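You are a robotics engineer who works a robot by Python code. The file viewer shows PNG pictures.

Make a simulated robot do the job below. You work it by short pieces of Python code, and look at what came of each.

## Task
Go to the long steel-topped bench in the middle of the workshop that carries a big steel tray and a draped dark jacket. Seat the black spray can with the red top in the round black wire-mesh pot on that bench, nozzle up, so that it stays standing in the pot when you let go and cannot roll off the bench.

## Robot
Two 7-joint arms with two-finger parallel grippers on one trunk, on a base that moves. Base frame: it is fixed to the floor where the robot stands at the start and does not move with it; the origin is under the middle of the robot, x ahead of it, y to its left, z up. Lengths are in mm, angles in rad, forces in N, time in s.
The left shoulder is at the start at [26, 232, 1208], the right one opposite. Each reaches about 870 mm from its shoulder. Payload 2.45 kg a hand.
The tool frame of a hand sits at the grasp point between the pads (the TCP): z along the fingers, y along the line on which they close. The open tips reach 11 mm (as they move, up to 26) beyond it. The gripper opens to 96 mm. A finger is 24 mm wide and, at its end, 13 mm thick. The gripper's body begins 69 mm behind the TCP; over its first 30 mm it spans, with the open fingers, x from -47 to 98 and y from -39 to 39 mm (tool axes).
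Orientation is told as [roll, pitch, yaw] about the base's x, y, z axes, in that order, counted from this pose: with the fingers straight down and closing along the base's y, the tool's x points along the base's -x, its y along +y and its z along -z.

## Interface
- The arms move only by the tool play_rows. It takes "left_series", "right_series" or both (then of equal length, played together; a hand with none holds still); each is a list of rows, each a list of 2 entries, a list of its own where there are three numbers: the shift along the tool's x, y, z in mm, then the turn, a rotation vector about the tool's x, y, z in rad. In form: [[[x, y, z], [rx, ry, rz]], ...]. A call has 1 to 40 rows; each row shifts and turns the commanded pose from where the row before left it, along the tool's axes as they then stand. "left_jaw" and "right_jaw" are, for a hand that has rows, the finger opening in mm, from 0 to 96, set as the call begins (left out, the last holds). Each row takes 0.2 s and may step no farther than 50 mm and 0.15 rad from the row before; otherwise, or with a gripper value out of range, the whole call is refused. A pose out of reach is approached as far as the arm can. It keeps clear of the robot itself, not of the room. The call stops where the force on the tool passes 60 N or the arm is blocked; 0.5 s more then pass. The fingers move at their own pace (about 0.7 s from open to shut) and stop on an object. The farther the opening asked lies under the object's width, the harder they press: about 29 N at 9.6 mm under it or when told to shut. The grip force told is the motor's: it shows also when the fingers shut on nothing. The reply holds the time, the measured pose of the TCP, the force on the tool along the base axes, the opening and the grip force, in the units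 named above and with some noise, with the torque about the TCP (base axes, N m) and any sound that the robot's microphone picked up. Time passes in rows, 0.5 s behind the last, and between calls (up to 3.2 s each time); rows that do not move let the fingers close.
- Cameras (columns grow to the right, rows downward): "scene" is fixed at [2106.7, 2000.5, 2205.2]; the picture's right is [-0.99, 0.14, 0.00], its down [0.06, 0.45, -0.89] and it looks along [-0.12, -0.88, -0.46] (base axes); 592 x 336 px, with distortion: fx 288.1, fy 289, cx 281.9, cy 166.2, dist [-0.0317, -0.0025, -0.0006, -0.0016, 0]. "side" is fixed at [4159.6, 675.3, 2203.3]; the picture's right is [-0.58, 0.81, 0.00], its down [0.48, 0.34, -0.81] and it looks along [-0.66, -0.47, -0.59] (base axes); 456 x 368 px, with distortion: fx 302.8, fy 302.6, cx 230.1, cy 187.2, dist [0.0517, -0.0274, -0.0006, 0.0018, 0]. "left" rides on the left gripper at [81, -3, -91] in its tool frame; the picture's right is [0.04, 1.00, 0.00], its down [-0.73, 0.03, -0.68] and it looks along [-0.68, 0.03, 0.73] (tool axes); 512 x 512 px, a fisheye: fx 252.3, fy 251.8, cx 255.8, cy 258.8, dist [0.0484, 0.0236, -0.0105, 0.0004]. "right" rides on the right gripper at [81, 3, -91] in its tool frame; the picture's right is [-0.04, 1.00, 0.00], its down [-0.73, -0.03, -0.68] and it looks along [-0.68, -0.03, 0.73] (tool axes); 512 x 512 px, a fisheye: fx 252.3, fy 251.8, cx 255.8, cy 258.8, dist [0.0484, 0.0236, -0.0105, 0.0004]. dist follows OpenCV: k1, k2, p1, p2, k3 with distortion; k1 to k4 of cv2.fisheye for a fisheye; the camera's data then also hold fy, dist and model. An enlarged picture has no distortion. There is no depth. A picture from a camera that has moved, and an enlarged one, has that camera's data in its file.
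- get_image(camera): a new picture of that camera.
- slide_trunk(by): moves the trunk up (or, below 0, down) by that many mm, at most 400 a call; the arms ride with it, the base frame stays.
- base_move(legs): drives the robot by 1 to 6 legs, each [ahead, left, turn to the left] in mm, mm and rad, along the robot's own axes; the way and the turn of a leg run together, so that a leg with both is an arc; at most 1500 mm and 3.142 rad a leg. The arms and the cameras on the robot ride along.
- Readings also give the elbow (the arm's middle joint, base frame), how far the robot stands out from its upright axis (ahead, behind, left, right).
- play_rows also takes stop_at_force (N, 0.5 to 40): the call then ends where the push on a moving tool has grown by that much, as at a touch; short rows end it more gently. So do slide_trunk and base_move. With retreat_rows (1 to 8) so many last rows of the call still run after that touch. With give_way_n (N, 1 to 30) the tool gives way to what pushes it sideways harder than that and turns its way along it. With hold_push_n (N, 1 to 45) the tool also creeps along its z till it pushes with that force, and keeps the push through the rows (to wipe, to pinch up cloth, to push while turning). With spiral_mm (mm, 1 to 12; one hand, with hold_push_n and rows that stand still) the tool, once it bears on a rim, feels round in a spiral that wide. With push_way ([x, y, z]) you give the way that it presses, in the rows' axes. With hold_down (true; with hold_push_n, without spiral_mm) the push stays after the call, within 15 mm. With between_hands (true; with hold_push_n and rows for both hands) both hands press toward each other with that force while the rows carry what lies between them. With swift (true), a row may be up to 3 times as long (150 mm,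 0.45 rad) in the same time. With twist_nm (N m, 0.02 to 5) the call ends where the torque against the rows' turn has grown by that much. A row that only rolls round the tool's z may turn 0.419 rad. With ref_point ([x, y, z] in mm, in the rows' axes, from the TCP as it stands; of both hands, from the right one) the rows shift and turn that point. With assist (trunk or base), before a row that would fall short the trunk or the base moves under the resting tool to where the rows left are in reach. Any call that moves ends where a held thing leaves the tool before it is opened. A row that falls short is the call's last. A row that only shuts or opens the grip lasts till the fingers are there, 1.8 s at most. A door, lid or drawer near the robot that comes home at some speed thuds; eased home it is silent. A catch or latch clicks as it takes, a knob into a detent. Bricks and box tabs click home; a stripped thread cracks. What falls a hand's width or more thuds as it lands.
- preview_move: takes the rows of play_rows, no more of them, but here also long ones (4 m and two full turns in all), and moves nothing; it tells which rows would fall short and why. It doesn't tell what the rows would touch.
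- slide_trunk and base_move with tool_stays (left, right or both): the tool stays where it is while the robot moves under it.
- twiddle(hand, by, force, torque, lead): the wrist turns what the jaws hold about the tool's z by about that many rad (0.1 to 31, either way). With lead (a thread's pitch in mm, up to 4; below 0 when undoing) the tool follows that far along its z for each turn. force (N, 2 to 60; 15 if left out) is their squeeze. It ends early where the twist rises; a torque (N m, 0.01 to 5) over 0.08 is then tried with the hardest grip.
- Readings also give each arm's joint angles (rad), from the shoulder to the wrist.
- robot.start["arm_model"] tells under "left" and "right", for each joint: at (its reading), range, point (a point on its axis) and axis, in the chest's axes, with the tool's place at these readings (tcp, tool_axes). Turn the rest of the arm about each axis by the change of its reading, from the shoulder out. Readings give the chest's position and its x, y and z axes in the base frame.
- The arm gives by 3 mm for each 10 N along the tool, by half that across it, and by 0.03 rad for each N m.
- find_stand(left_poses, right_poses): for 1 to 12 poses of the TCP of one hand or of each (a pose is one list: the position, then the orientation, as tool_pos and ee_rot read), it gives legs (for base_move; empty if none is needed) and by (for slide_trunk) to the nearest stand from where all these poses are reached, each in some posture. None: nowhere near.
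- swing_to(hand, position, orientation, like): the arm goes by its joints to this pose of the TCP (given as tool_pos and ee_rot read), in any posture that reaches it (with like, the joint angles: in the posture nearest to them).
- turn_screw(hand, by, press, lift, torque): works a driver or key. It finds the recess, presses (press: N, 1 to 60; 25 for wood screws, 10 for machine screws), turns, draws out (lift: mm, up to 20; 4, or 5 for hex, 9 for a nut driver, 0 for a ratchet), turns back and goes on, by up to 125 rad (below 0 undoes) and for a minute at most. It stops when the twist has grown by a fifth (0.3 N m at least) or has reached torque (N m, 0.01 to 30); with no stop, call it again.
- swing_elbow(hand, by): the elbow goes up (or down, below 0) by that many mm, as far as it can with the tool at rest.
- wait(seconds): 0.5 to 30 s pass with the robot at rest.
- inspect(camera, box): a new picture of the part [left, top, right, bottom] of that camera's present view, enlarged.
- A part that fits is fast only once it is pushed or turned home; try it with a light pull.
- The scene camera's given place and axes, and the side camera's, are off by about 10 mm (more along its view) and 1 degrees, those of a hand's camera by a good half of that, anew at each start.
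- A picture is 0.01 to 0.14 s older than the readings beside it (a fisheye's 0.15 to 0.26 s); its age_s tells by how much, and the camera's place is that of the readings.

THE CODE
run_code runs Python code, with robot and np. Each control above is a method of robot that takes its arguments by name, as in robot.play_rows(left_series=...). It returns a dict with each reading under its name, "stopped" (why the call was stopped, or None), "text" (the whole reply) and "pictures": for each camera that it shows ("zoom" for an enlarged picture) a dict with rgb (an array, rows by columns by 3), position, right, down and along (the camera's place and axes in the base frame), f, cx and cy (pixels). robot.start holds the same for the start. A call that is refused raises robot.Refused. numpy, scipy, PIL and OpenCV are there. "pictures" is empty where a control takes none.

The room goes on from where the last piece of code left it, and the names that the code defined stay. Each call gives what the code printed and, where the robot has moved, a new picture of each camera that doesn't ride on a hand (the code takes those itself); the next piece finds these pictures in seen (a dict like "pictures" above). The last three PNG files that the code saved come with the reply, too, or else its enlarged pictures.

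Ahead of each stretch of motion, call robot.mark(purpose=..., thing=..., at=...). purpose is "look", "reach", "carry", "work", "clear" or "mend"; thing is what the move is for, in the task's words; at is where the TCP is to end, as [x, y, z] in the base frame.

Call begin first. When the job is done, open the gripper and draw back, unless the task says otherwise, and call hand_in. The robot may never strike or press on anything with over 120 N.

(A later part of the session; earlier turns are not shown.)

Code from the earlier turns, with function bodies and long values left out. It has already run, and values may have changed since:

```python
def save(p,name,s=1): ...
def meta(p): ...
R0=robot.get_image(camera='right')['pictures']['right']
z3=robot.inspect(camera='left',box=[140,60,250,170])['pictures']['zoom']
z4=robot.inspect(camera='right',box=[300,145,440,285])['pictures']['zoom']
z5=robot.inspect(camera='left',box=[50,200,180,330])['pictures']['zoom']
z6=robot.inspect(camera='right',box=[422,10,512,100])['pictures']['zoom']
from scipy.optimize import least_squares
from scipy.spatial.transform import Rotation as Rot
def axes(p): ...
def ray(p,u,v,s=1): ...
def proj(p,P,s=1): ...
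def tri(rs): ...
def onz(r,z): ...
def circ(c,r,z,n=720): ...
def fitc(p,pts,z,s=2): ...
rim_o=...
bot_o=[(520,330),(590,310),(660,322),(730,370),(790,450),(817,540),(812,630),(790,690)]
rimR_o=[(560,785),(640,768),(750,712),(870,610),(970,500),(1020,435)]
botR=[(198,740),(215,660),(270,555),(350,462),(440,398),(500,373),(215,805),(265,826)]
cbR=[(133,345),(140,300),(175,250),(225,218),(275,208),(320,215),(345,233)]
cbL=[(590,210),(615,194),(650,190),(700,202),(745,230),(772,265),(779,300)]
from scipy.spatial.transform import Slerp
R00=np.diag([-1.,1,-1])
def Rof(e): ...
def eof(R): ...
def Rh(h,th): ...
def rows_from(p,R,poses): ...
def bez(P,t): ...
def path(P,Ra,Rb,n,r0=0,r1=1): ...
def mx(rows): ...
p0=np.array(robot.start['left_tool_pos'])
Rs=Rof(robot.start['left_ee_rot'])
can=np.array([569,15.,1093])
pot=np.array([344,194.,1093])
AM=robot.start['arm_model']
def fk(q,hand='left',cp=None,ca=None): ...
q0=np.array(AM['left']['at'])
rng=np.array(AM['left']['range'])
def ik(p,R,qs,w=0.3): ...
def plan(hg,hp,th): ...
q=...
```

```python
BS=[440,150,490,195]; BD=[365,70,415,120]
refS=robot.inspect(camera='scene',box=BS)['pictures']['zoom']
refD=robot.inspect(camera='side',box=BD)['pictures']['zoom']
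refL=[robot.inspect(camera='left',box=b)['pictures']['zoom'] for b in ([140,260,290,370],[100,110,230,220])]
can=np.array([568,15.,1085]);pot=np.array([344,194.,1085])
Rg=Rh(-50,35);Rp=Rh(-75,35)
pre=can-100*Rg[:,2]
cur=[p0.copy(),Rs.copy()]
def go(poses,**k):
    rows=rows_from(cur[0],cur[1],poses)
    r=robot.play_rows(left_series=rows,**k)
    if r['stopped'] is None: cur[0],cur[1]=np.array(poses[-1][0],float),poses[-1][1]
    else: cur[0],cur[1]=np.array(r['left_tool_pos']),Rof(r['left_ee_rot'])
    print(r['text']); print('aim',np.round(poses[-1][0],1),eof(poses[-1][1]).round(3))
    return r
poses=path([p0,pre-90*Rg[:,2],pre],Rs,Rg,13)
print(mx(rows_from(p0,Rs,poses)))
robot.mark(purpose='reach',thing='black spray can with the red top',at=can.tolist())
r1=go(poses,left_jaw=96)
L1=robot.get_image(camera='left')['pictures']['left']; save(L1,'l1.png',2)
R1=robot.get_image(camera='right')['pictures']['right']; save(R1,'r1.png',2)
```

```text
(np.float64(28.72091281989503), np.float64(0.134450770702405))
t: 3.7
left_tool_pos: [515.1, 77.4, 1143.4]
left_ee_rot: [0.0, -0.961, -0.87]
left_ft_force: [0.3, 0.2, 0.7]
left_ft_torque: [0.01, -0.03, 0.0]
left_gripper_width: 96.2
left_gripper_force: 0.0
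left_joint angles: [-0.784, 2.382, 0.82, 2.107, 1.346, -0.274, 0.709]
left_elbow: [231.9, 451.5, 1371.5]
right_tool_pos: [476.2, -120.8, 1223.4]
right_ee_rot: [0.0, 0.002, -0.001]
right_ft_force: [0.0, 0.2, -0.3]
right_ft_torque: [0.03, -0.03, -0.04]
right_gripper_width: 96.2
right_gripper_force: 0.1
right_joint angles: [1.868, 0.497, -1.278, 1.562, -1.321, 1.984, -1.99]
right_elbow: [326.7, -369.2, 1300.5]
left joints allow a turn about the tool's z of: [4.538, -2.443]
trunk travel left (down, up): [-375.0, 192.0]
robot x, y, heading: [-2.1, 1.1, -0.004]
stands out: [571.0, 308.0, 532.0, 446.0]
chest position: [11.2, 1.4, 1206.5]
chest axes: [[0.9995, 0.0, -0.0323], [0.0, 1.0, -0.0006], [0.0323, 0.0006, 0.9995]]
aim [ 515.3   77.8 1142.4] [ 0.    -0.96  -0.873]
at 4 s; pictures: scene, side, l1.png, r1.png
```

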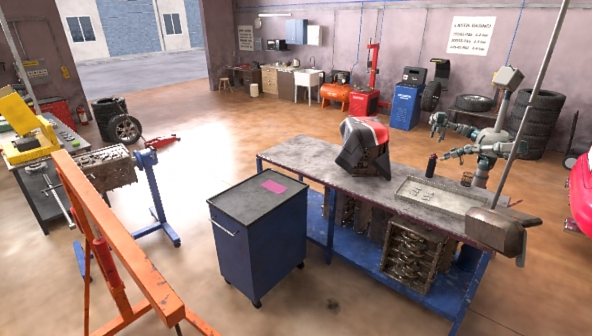

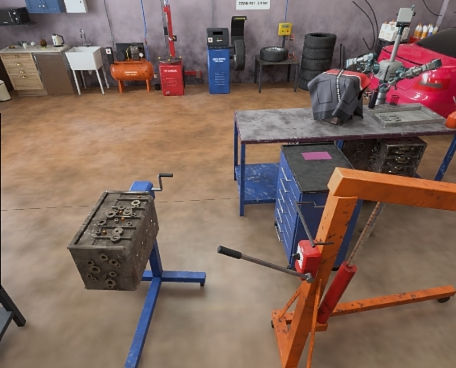

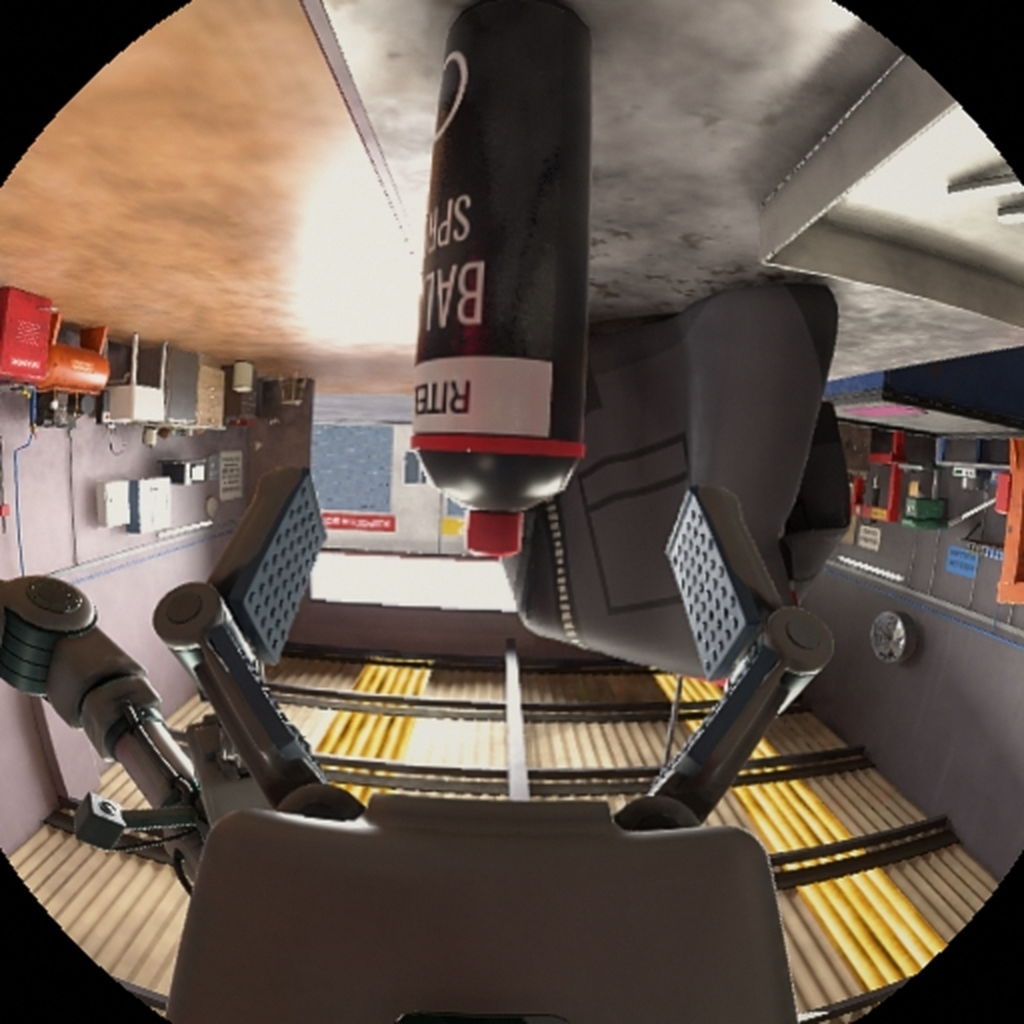

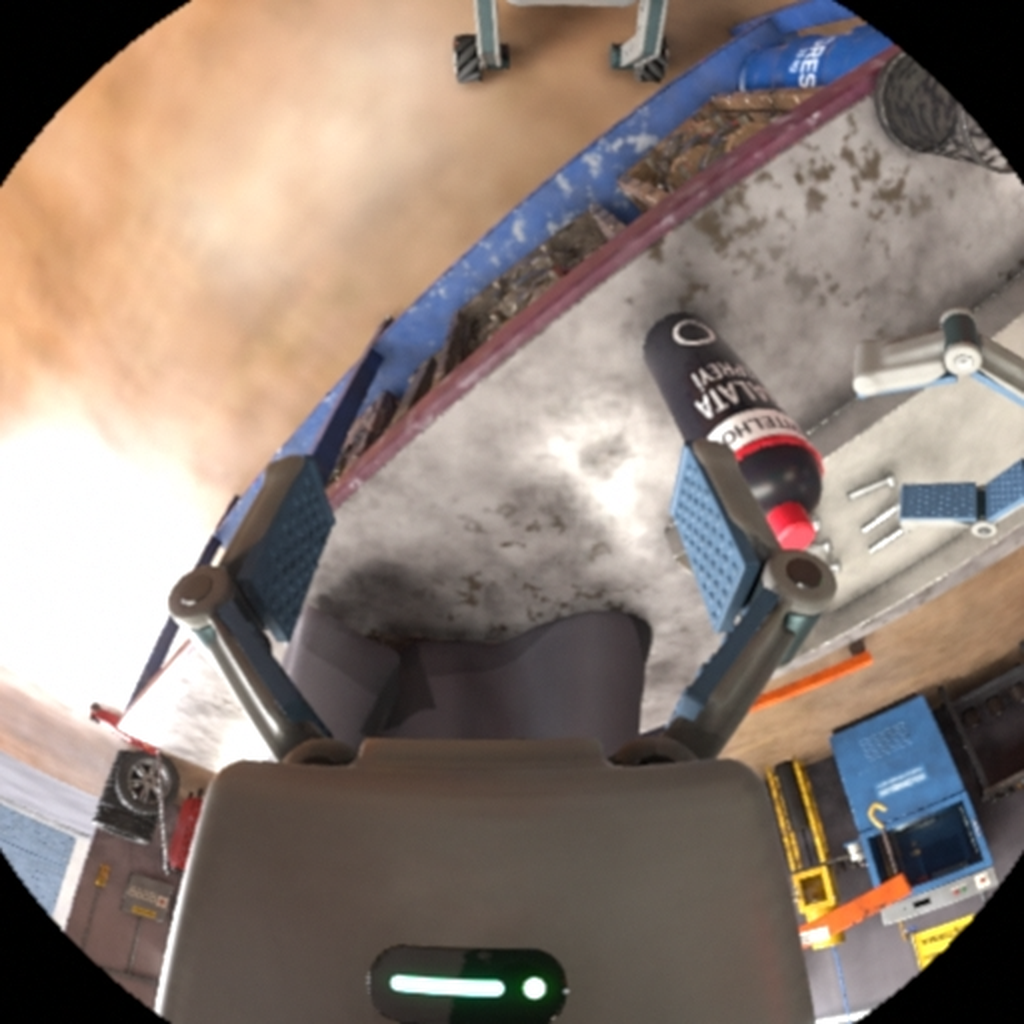

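```python
a1=robot.inspect(camera='left',box=[70,225,185,340])['pictures']['zoom']; save(a1,'a1.png',2)
a2=robot.inspect(camera='left',box=[315,232,430,347])['pictures']['zoom']; save(a2,'a2.png',2)
a3=robot.inspect(camera='left',box=[190,170,310,290])['pictures']['zoom']; save(a3,'a3.png',2)
print(meta(a1),meta(a2),meta(a3))
```

```text
{'position': [435.6, 167.7, 1127.8], 'right': [0.7507, 0.6599, -0.0332], 'down': [-0.0643, 0.123, 0.9904], 'along': [0.6576, -0.7413, 0.1348], 'f': 837.1, 'cx': 752.9, 'cy': 157.7, 'age_s': 0.176} {'position': [435.6, 167.7, 1127.8], 'right': [0.7507, 0.6599, -0.0332], 'down': [-0.0643, 0.123, 0.9904], 'along': [0.6576, -0.7413, 0.1348], 'f': 866.7, 'cx': -207.6, 'cy': 126.7, 'age_s': 0.176} {'position': [435.6, 167.7, 1127.8], 'right': [0.7507, 0.6599, -0.0332], 'down': [-0.0643, 0.123, 0.9904], 'along': [0.6576, -0.7413, 0.1348], 'f': 1020.9, 'cx': 281.4, 'cy': 381.4, 'age_s': 0.176}
at 4 s; pictures: a1.png, a2.png, a3.png
```

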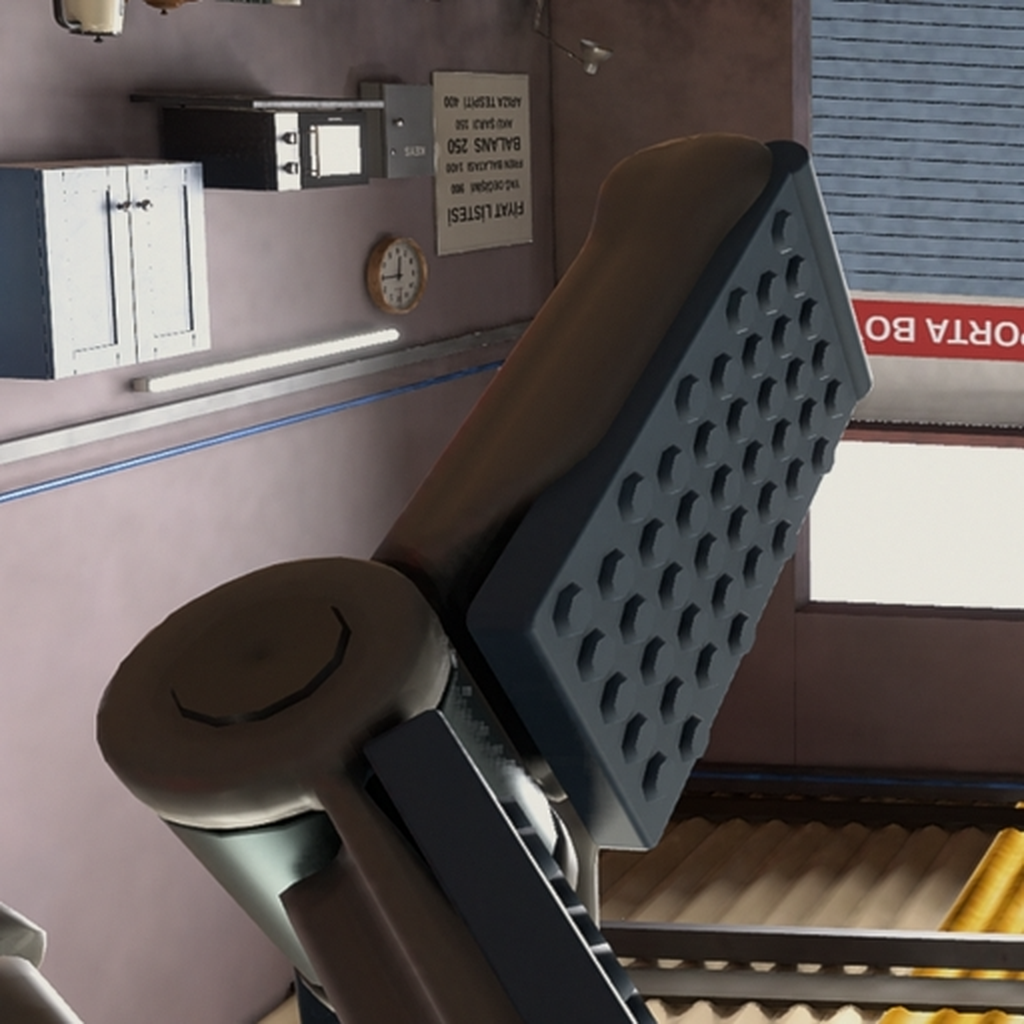

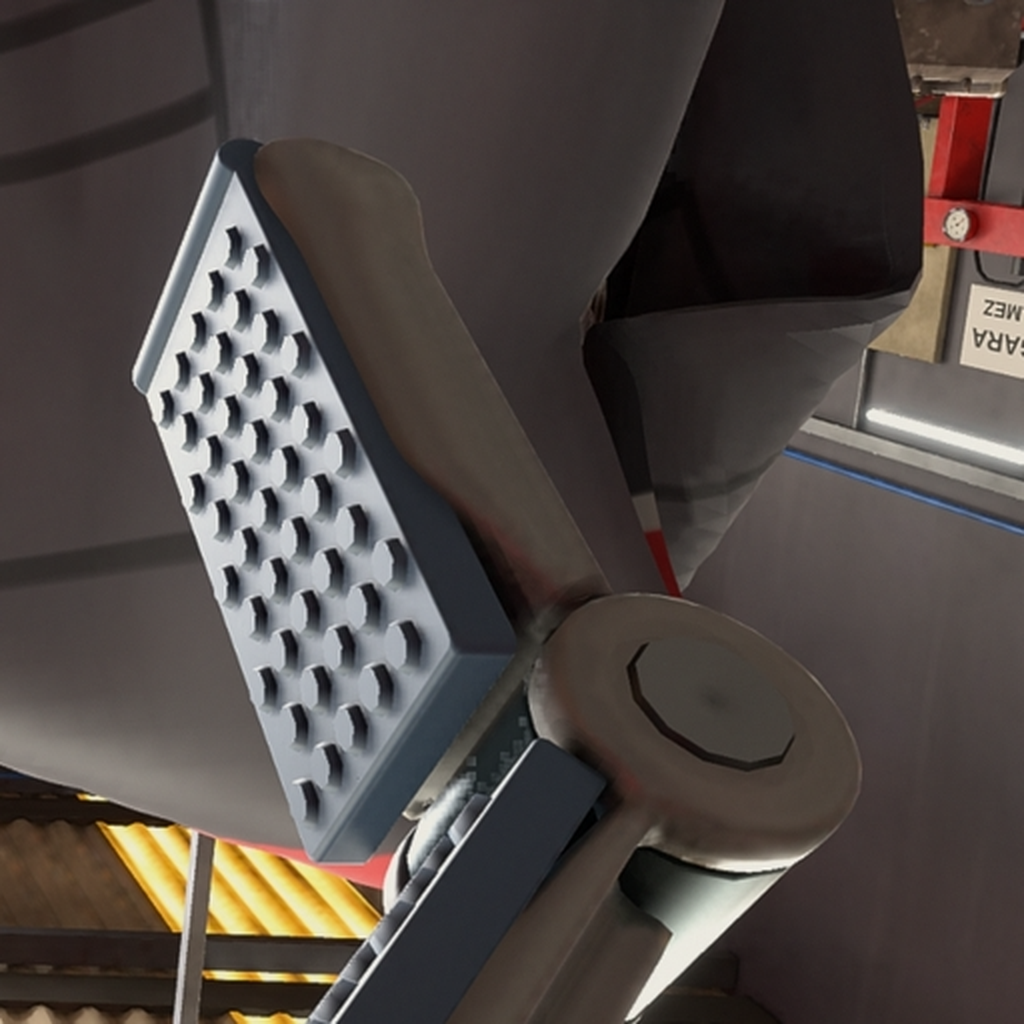

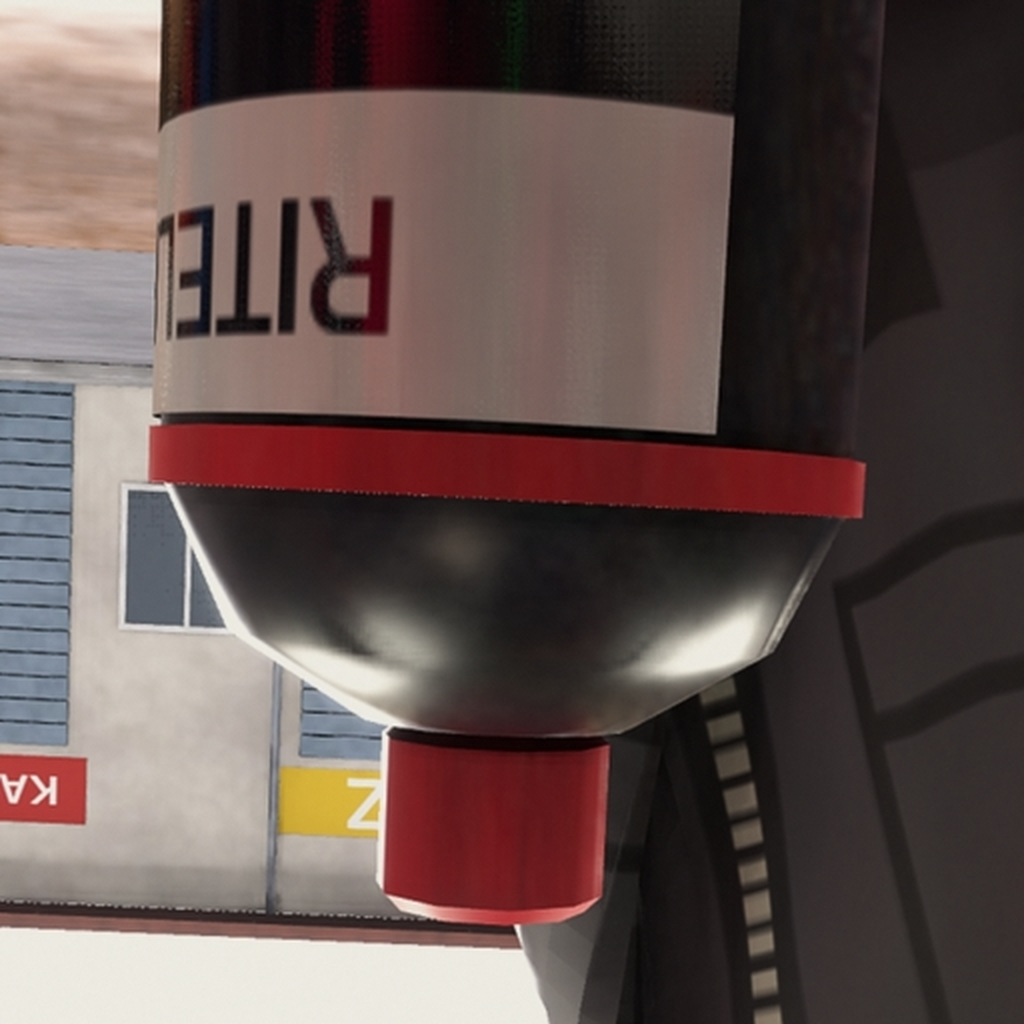

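```python
TL0=(p0,Rs);TR0=(np.array(robot.start['right_tool_pos']),Rof(robot.start['right_ee_rot']));TL1=(np.array(r1['left_tool_pos']),Rof(r1['left_ee_rot']))
def cray(p,T,d6,u,v,s=2):
    o,d=ray(p,u,v,s); R=T[1]
    return o+R@d6[:3], R@Rot.from_rotvec(d6[3:]).as_matrix()@R.T@d
names='cx cy cr zt zn px py pr pr2 zr tx ty tz s1x s1y s2x s2y w py0 ztip zb hx hy hz rx ry rz'.split()
x0=dict(cx=568,cy=15,cr=32.5,zt=930,zn=1160,px=344,py=194,pr=41.5,pr2=41.5,zr=1022,tx=700,ty=60,tz=970,s1x=526,s1y=-29,s2x=489,s2y=-11,w=11,py0=48.5,ztip=10.5,zb=-27,hx=12,hy=58,hz=-32,rx=540,ry=20,rz=1100)
def perp(r,P):
    o,d=r; v=np.array(P)-o; return (v-d*(v@d))/np.linalg.norm(v)
def res(x,verbose=False):
    dL,dR=x[:6],x[6:12]; g=dict(zip(names,x[12:])); E={}
    E['prior']=np.r_[dL[:3]/3.5,dL[3:]/0.007,dR[:3]/3.5,dR[3:]/0.007,(g['ztip']-10.5)/1.0,(g['py0']-48.5)/0.5]
    def C(p,T,d,pts,c,r,z,sg): return np.array([(np.hypot(*(onz(cray(p,T,d,u,v),z)[:2]-c))-r)/sg for u,v in pts])
    cc=np.array([g['cx'],g['cy']]);pc=np.array([g['px'],g['py']])
    E['cbR']=C(z4,TR0,dR,cbR,cc,g['cr'],g['zt'],1);E['cbL']=C(z5,TL0,dL,cbL,cc,g['cr'],g['zt'],1)
    E['pbL']=C(z3,TL0,dL,bot_o,pc,g['pr'],g['zt']+3,1);E['pbR']=C(z6,TR0,dR,botR,pc,g['pr'],g['zt']+3,1.5)
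    E['prL']=C(z3,TL0,dL,rim_o,pc,g['pr2'],g['zr'],1);E['prR']=C(z6,TR0,dR,rimR_o,pc,g['pr2'],g['zr']+1,2)
    def S(p,T,d,pts):
        out=[]
        for u,v in pts:
            o,dd=cray(p,T,d,u,v);n=np.array([-dd[1],dd[0]]);n/=np.linalg.norm(n);out.append((abs((cc-o[:2])@n)-g['cr'])/0.6)
        return np.array(out)
    E['sR']=S(z4,TR0,dR,[(150,400),(240,595),(420,325),(600,522)]);E['sL']=S(z5,TL0,dL,[(480,335),(260,590)])
    E['s1']=np.r_[S(a3,TL1,dL,[(161,20),(153,400),(883,20),(856,430)]),S(L1,TL1,dL,[(441,70),(426,220),(591,70),(590,220)])]
    def Pt(obs,P,sg=0.003): return np.concatenate([perp(cray(p,T,d,u,v),P)/sg for p,T,d,u,v in obs])
    E['noz']=Pt([(z4,TR0,dR,612,880),(z5,TL0,dL,255,853),(a3,TL1,dL,491,903)],[g['cx'],g['cy'],g['zn']],0.004)
    E['tray']=Pt([(z4,TR0,dR,213,935),(z5,TL0,dL,848,752),(L1,TL1,dL,761,262)],[g['tx'],g['ty'],g['tz']])
    E['R']=Pt([(z5,TL0,dL,413,605),(a3,TL1,dL,388,334)],[g['rx'],g['ry'],g['rz']])
    E['sp1']=Pt([(z4,TR0,dR,100,182),(z5,TL0,dL,500,159)],[g['s1x'],g['s1y'],g['zt']])
    E['sp2']=Pt([(z4,TR0,dR,190,25),(z5,TL0,dL,510,45)],[g['s2x'],g['s2y'],g['zt']],0.008)
    tl=lambda v:TL1[0]+TL1[1]@np.array(v); tr=lambda v:TR0[0]+TR0[1]@np.array(v)
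    w,y,zt,zb=g['w'],g['py0'],g['ztip'],g['zb']
    E['pads']=np.concatenate([Pt([(p,TL1,dL,u,v)],tl(P),0.004) for p,u,v,P in[(a1,805,150,[w,-y,zt]),(a2,224,148,[w,y,zt]),(a1,872,385,[-w,-y,zt]),(a2,134,380,[-w,y,zt]),(a1,532,635,[w,-y,zb]),(a2,455,652,[w,y,zb]),(a1,652,847,[-w,-y,zb]),(a2,312,860,[-w,y,zb]),(a1,260,655,[g['hx'],-g['hy'],g['hz']]),(a2,712,697,[g['hx'],g['hy'],g['hz']])]]+
      [Pt([(p,TR0,dR,u,v)],tr(P),0.005) for p,u,v,P in[(z4,250,606,[w,y,zt]),(z4,200,805,[-w,y,zt]),(z4,440,958,[w,y,zb]),(z4,642,990,[g['hx'],g['hy'],g['hz']]),(R0,197,592,[g['hx'],-g['hy'],g['hz']]),(R0,335,519,[-w,-y,zt]),(R0,312,457,[w,-y,zt])]])
    if verbose:
        for k,v in E.items(): print(k,np.sqrt(np.mean(v**2)).round(2),end='; ')
    return np.concatenate(list(E.values()))
sol=least_squares(res,np.r_[np.zeros(12),[x0[n] for n in names]],x_scale=np.r_[[1,1,1,.003,.003,.003]*2,np.ones(len(names))])
res(sol.x,True); sd=np.sqrt(np.diag(np.linalg.inv(sol.jac.T@sol.jac)))
print();print(sol.x[:12].round(4));G=dict(zip(names,sol.x[12:]));print({n:(round(v,1),round(s,1)) for n,v,s in zip(names,sol.x[12:].tolist(),sd[12:].tolist())})
dL,dR=sol.x[:6],sol.x[6:12]
o,d=cray(a3,TL1,dL,505,435);print('ring low z',o+d*(np.hypot(G['cx']-o[0],G['cy']-o[1])-33)/np.hypot(*d[:2]))
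```

```text
prior 0.98; cbR 0.46; cbL 0.26; pbL 0.23; pbR 0.56; prL 0.21; prR 0.25; sR 0.73; sL 0.35; s1 0.38; noz 0.62; tray 0.24; R 0.07; sp1 0.33; sp2 0.31; pads 0.66; 
[ 4.7692e+00  2.4297e+00  2.0144e+00  7.5000e-03  1.4000e-02 -9.8000e-03
  2.2206e+00  2.2867e+00 -1.2298e+00 -7.6000e-03  4.2000e-03  4.7000e-03]
{'cx': (560.2, 0.6), 'cy': (21.0, 0.6), 'cr': (32.2, 0.2), 'zt': (933.0, 1.7), 'zn': (1159.3, 1.0), 'px': (335.4, 0.9), 'py': (195.7, 0.7), 'pr': (41.2, 0.4), 'pr2': (40.9, 0.4), 'zr': (1027.0, 1.8), 'tx': (773.0, 2.9), 'ty': (39.4, 1.4), 'tz': (974.1, 2.2), 's1x': (519.6, 1.2), 's1y': (-24.8, 1.3), 's2x': (482.2, 2.8), 's2y': (-6.9, 2.9), 'w': (11.6, 0.2), 'py0': (48.9, 0.4), 'ztip': (10.4, 0.9), 'zb': (-32.6, 0.9), 'hx': (10.3, 4.7), 'hy': (63.1, 4.0), 'hz': (-34.2, 3.6), 'rx': (531.9, 1.8), 'ry': (40.5, 2.4), 'rz': (1109.5, 0.8)}
ring low z [ 539.12220574   46.38056632 1116.7862387 ]
at 4 s; pictures: none, as the robot has not moved
```

```python
can=np.array([560.4,20.9,1084.]);pot=np.array([335.4,195.7,1084.])
poses=path([cur[0],can],Rg,Rg,7)
print(robot.preview_move(left_series=rows_from(cur[0],cur[1],poses))['text'])
robot.mark(purpose='reach',thing='black spray can with the red top',at=can.tolist())
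r2=go(poses)
if r2['stopped'] is None and np.linalg.norm(np.array(r2['left_tool_pos'])-can)<4:
    r3=go([(can,Rg)]*2,left_jaw=54)
L2=robot.get_image(camera='left')['pictures']['left']; save(L2,'l2.png',2)
b4=robot.inspect(camera='right',box=[300,145,440,285])['pictures']['zoom']; save(b4,'b4.png',2)
b2=robot.inspect(camera='scene',box=[420,145,490,195])['pictures']['zoom']; save(b2,'b2.png',2)
```

```text
every row is in reach
t: 6.2
left_tool_pos: [557.2, 21.8, 1085.9]
left_ee_rot: [0.0, -0.961, -0.87]
left_ft_force: [-0.4, 0.4, -0.1]
left_ft_torque: [0.0, -0.02, 0.03]
left_gripper_width: 96.2
left_gripper_force: 0.0
left_joint angles: [-1.087, 2.529, 0.993, 1.932, 1.023, -0.328, 0.946]
left_elbow: [299.8, 408.9, 1323.4]
right_tool_pos: [476.4, -120.5, 1224.2]
right_ee_rot: [0.0, 0.002, -0.001]
right_ft_force: [0.2, 0.0, -1.5]
right_ft_torque: [-0.01, 0.01, -0.04]
right_gripper_width: 96.2
right_gripper_force: 0.0
right_joint angles: [1.868, 0.499, -1.278, 1.562, -1.319, 1.984, -1.988]
right_elbow: [326.7, -369.2, 1300.5]
left joints allow a turn about the tool's z of: [4.014, -2.094]
trunk travel left (down, up): [-375.0, 192.0]
robot x, y, heading: [-2.1, 1.1, -0.004]
stands out: [614.0, 308.0, 486.0, 447.0]
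chest position: [11.5, 0.9, 1206.5]
chest axes: [[0.9995, -0.0001, -0.0326], [0.0, 1.0, -0.0002], [0.0326, 0.0002, 0.9995]]
aim [ 560.4   20.9 1084. ] [ 0.    -0.96  -0.873]
t: 7.1
left_tool_pos: [558.9, 20.9, 1086.3]
left_ee_rot: [-0.001, -0.959, -0.874]
left_ft_force: [1.7, 0.7, 1.7]
left_mean force: [0.66, 0.45, 0.68]
left_ft_torque: [0.04, -0.01, -0.03]
left_gripper_width: 62.7
left_gripper_force: 25.4
left_joint angles: [-1.084, 2.531, 0.99, 1.93, 1.028, -0.326, 0.942]
left_elbow: [299.1, 406.2, 1324.3]
right_tool_pos: [476.5, -120.3, 1224.2]
right_ee_rot: [0.0, 0.002, -0.001]
right_ft_force: [-0.1, 1.1, -0.1]
right_mean force: [-0.13, 0.15, 0.1]
right_ft_torque: [-0.02, 0.0, -0.01]
right_gripper_width: 96.2
right_gripper_force: 0.1
right_joint angles: [1.868, 0.499, -1.278, 1.564, -1.319, 1.984, -1.988]
right_elbow: [326.7, -369.2, 1300.5]
left joints allow a turn about the tool's z of: [4.014, -2.094]
trunk travel left (down, up): [-375.0, 192.0]
robot x, y, heading: [-2.1, 1.1, -0.004]
stands out: [608.0, 308.0, 486.0, 446.0]
chest position: [11.6, 1.1, 1206.5]
chest axes: [[0.9995, 0.0, -0.0327], [0.0, 1.0, -0.0003], [0.0327, 0.0003, 0.9995]]
aim [ 560.4   20.9 1084. ] [ 0.    -0.96  -0.873]
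at 7 s; pictures: scene, side, l2.png, b4.png, b2.png
```

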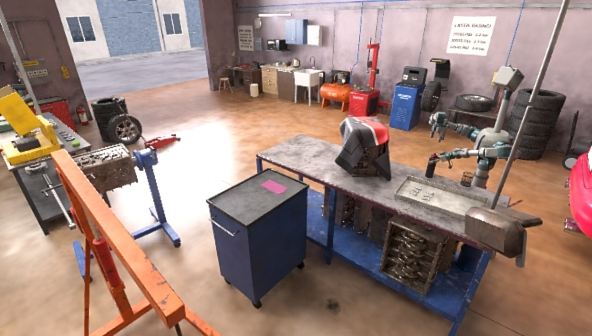

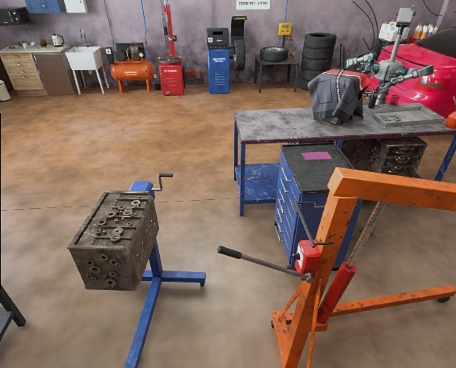

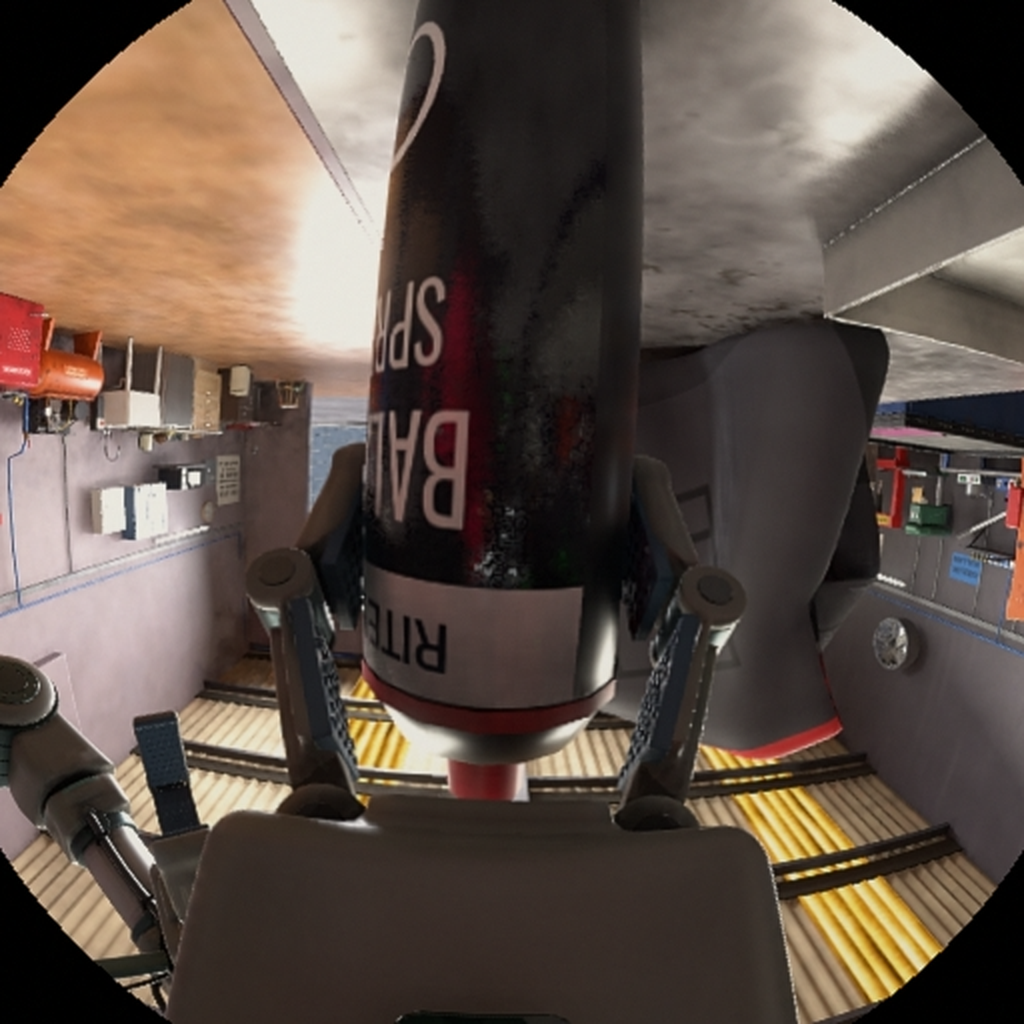

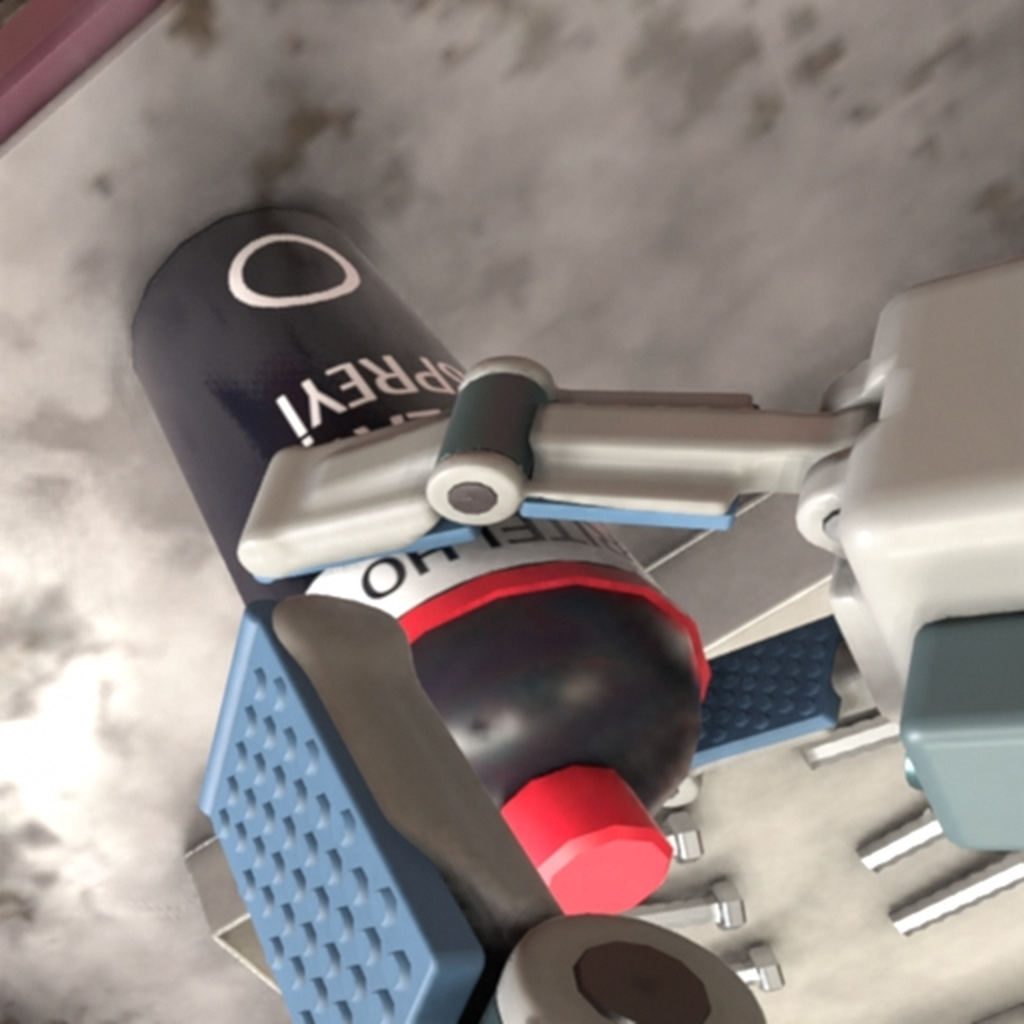

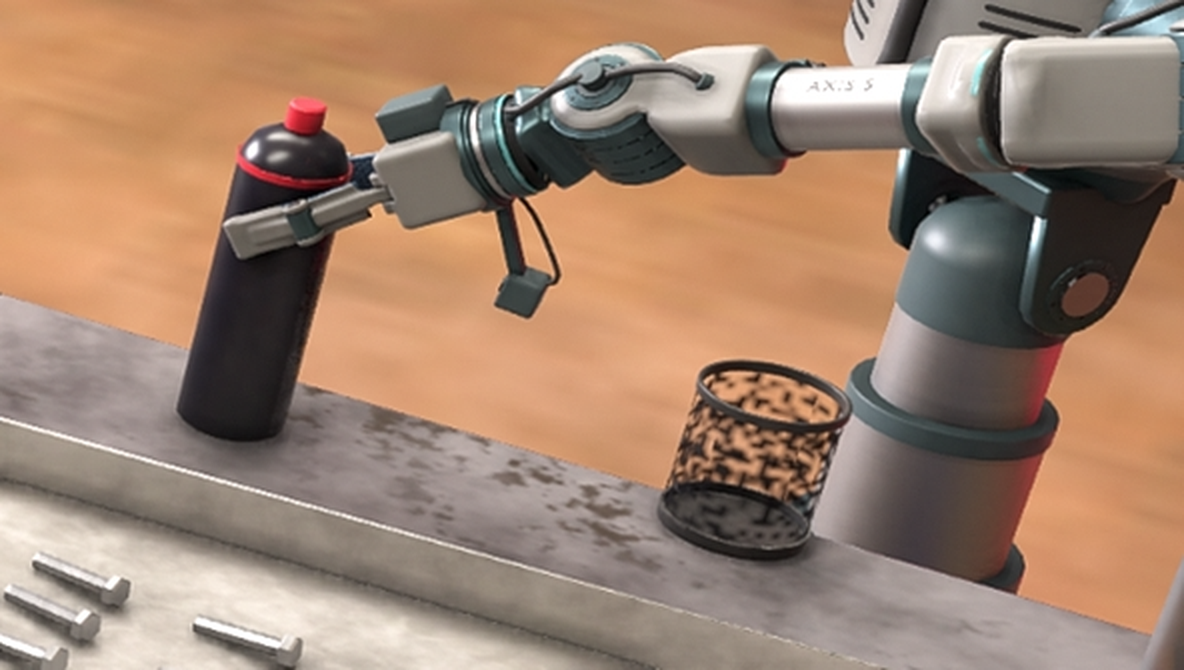

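```python
Tg=(np.array(r3['left_tool_pos']),Rof(r3['left_ee_rot']))
off=Tg[1].T@(np.array([G['cx'],G['cy'],G['zt']])-Tg[0])
seat=np.array([G['px'],G['py'],G['zt']])-Rp@off
hover=seat+[0,0,110]
poses=path([cur[0],cur[0]+[0,0,95],hover+[45,-35,45],hover],Rg,Rp,16,0.15,0.95)
for p,R in poses:
    b=p+R@off; print(b.round(),round(np.hypot(*(b[:2]-pot[:2]))),end=' | ')
rows=rows_from(cur[0],cur[1],poses);print(mx(rows))
t=robot.preview_move(left_series=rows+rows_from(hover,Rp,path([hover,seat],Rp,Rp,5)))['text'];print(t)
if 'every row' in t:
    robot.mark(purpose='carry',thing='black spray can with the red top, to the wire-mesh pot',at=seat.round(1).tolist())
    r4=go(poses)
    cS=robot.inspect(camera='scene',box=BS)['pictures']['zoom'];save(cS,'cS.png',2)
    cD=robot.inspect(camera='side',box=BD)['pictures']['zoom'];save(cD,'cD.png',2)
    L3=robot.get_image(camera='left')['pictures']['left']; save(L3,'l3.png',2)
```

```text
[561.  21. 939.] 285 | [559.  23. 952.] 282 | [552.  28. 968.] 274 | [541.  37. 985.] 260 | [ 527.   48. 1001.] 241 | [ 509.   62. 1015.] 219 | [ 488.   78. 1028.] 193 | [ 467.   94. 1039.] 166 | [ 445.  111. 1047.] 138 | [ 423.  128. 1053.] 110 | [ 401.  145. 1057.] 83 | [ 382.  160. 1058.] 59 | [ 365.  173. 1056.] 37 | [ 351.  184. 1053.] 19 | [ 341.  191. 1048.] 7 | [ 335.  196. 1043.] 0 | (np.float64(29.280322881378783), np.float64(0.046671898103638886))
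every row is in reach
t: 9.4
left_tool_pos: [468.8, 89.1, 1194.4]
left_ee_rot: [-0.002, -0.961, -1.05]
left_ft_force: [0.3, 0.6, -0.8]
left_ft_torque: [-0.02, 0.01, 0.0]
left_gripper_width: 53.4
left_gripper_force: 0.1
left_joint angles: [-0.796, 2.19, 1.031, 2.145, 1.963, -0.476, 0.003]
left_elbow: [194.7, 496.8, 1343.8]
right_tool_pos: [479.4, -120.3, 1224.1]
right_ee_rot: [0.0, 0.004, -0.001]
right_ft_force: [0.1, -0.7, -0.4]
right_ft_torque: [-0.02, 0.02, 0.03]
right_gripper_width: 96.2
right_gripper_force: 0.0
right_joint angles: [1.868, 0.499, -1.278, 1.559, -1.321, 1.984, -1.991]
right_elbow: [329.1, -373.3, 1296.0]
left joints allow a turn about the tool's z of: [3.142, -3.665]
trunk travel left (down, up): [-375.0, 192.0]
robot x, y, heading: [-2.2, 0.9, -0.004]
stands out: [529.0, 308.0, 573.0, 446.0]
chest position: [11.2, 0.1, 1206.4]
chest axes: [[0.9994, 0.0002, -0.0334], [-0.0002, 1.0, -0.0005], [0.0334, 0.0005, 0.9994]]
heard: thud
stopped in row 10 (left hand): the held thing left the tool; the commanded pose is now the measured one
aim [ 334.2  196.3 1196.3] [ 0.    -0.96  -1.309]
at 9 s; pictures: scene, side, cS.png, cD.png, l3.png
```

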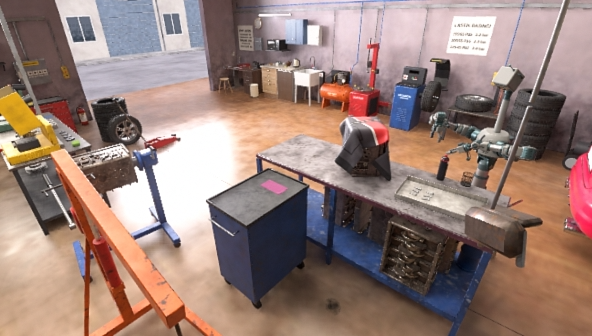

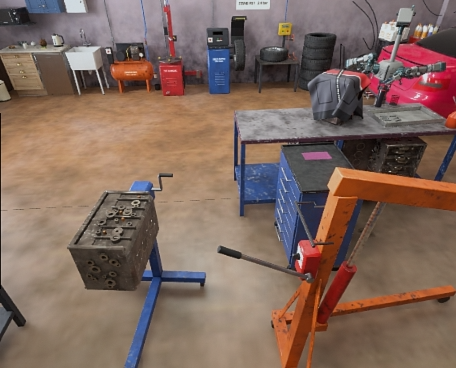

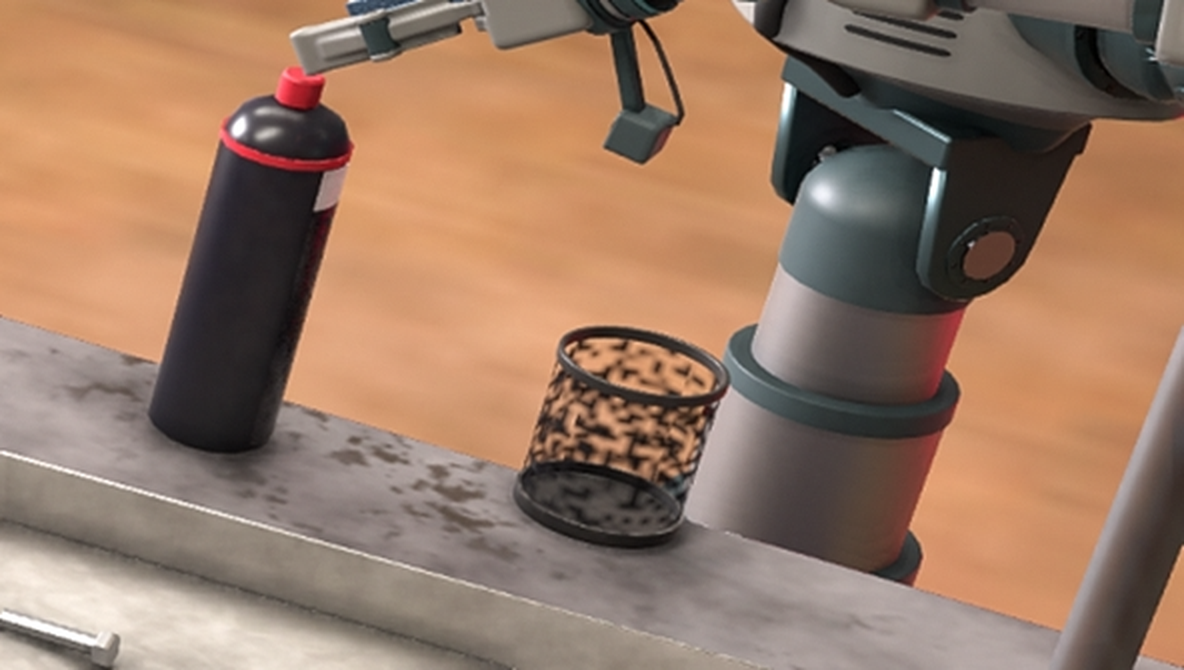

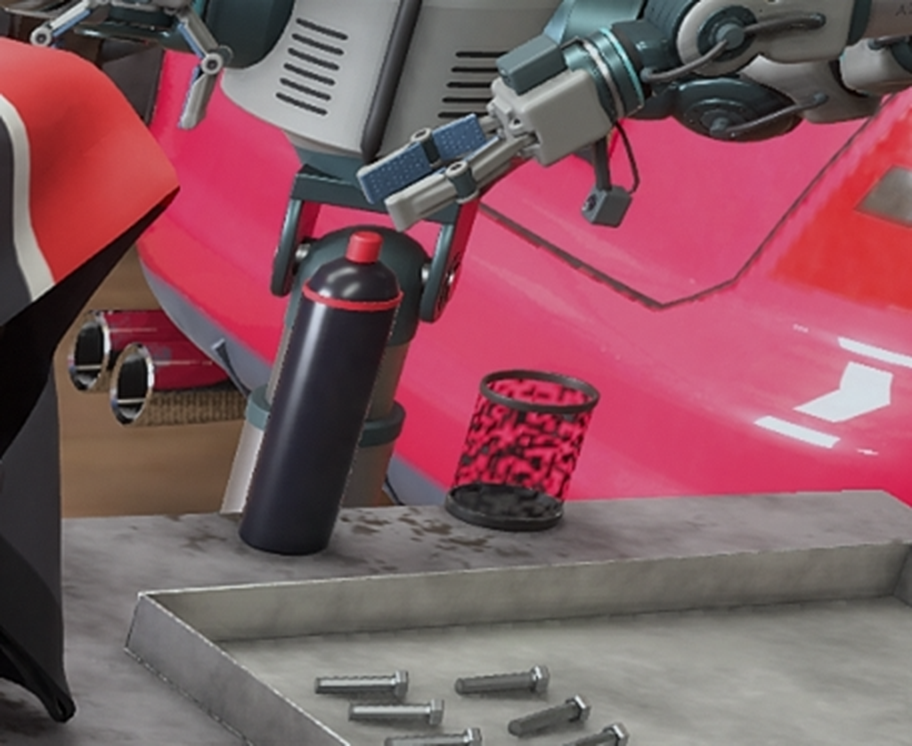

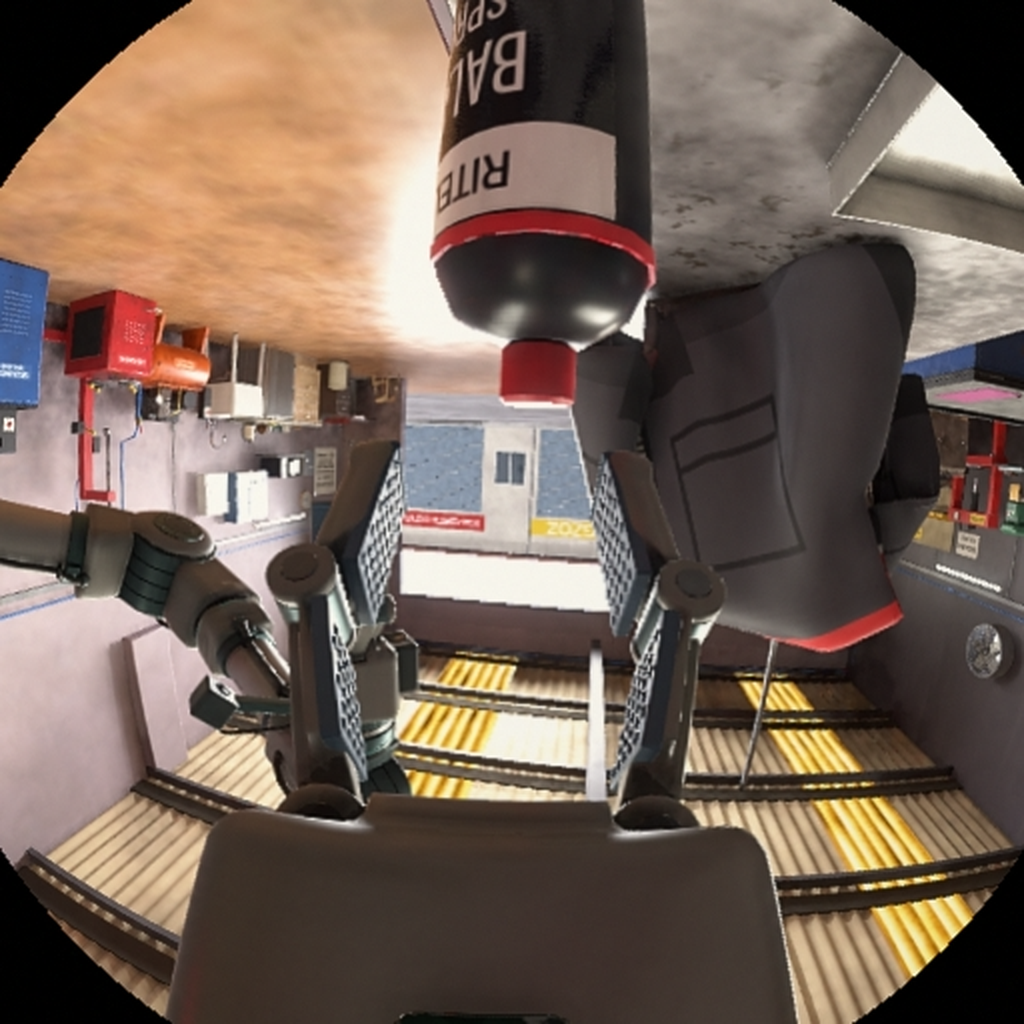

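```python
R3=robot.get_image(camera='right')['pictures']['right']; save(R3,'r3.png',2)
d1=robot.inspect(camera='right',box=[350,70,512,232])['pictures']['zoom'];save(d1,'d1.png',2)
d2=robot.inspect(camera='left',box=[195,55,350,210])['pictures']['zoom'];save(d2,'d2.png',2)
print(meta(d1),meta(d2))
```

```text
{'position': [397.4, -117.5, 1316.7], 'right': [0.0398, 0.9992, 0.0002], 'down': [0.7357, -0.0295, 0.6766], 'along': [0.6761, -0.0268, -0.7363], 'f': 251.8, 'cx': -28.2, 'cy': 539.8, 'age_s': 0.184} {'position': [406.8, 193.1, 1179.6], 'right': [0.8552, 0.5173, -0.032], 'down': [-0.0429, 0.1322, 0.9903], 'along': [0.5165, -0.8455, 0.1351], 'f': 605.1, 'cx': 201.5, 'cy': 630.4, 'age_s': 0.171}
at 9 s; pictures: r3.png, d1.png, d2.png
```

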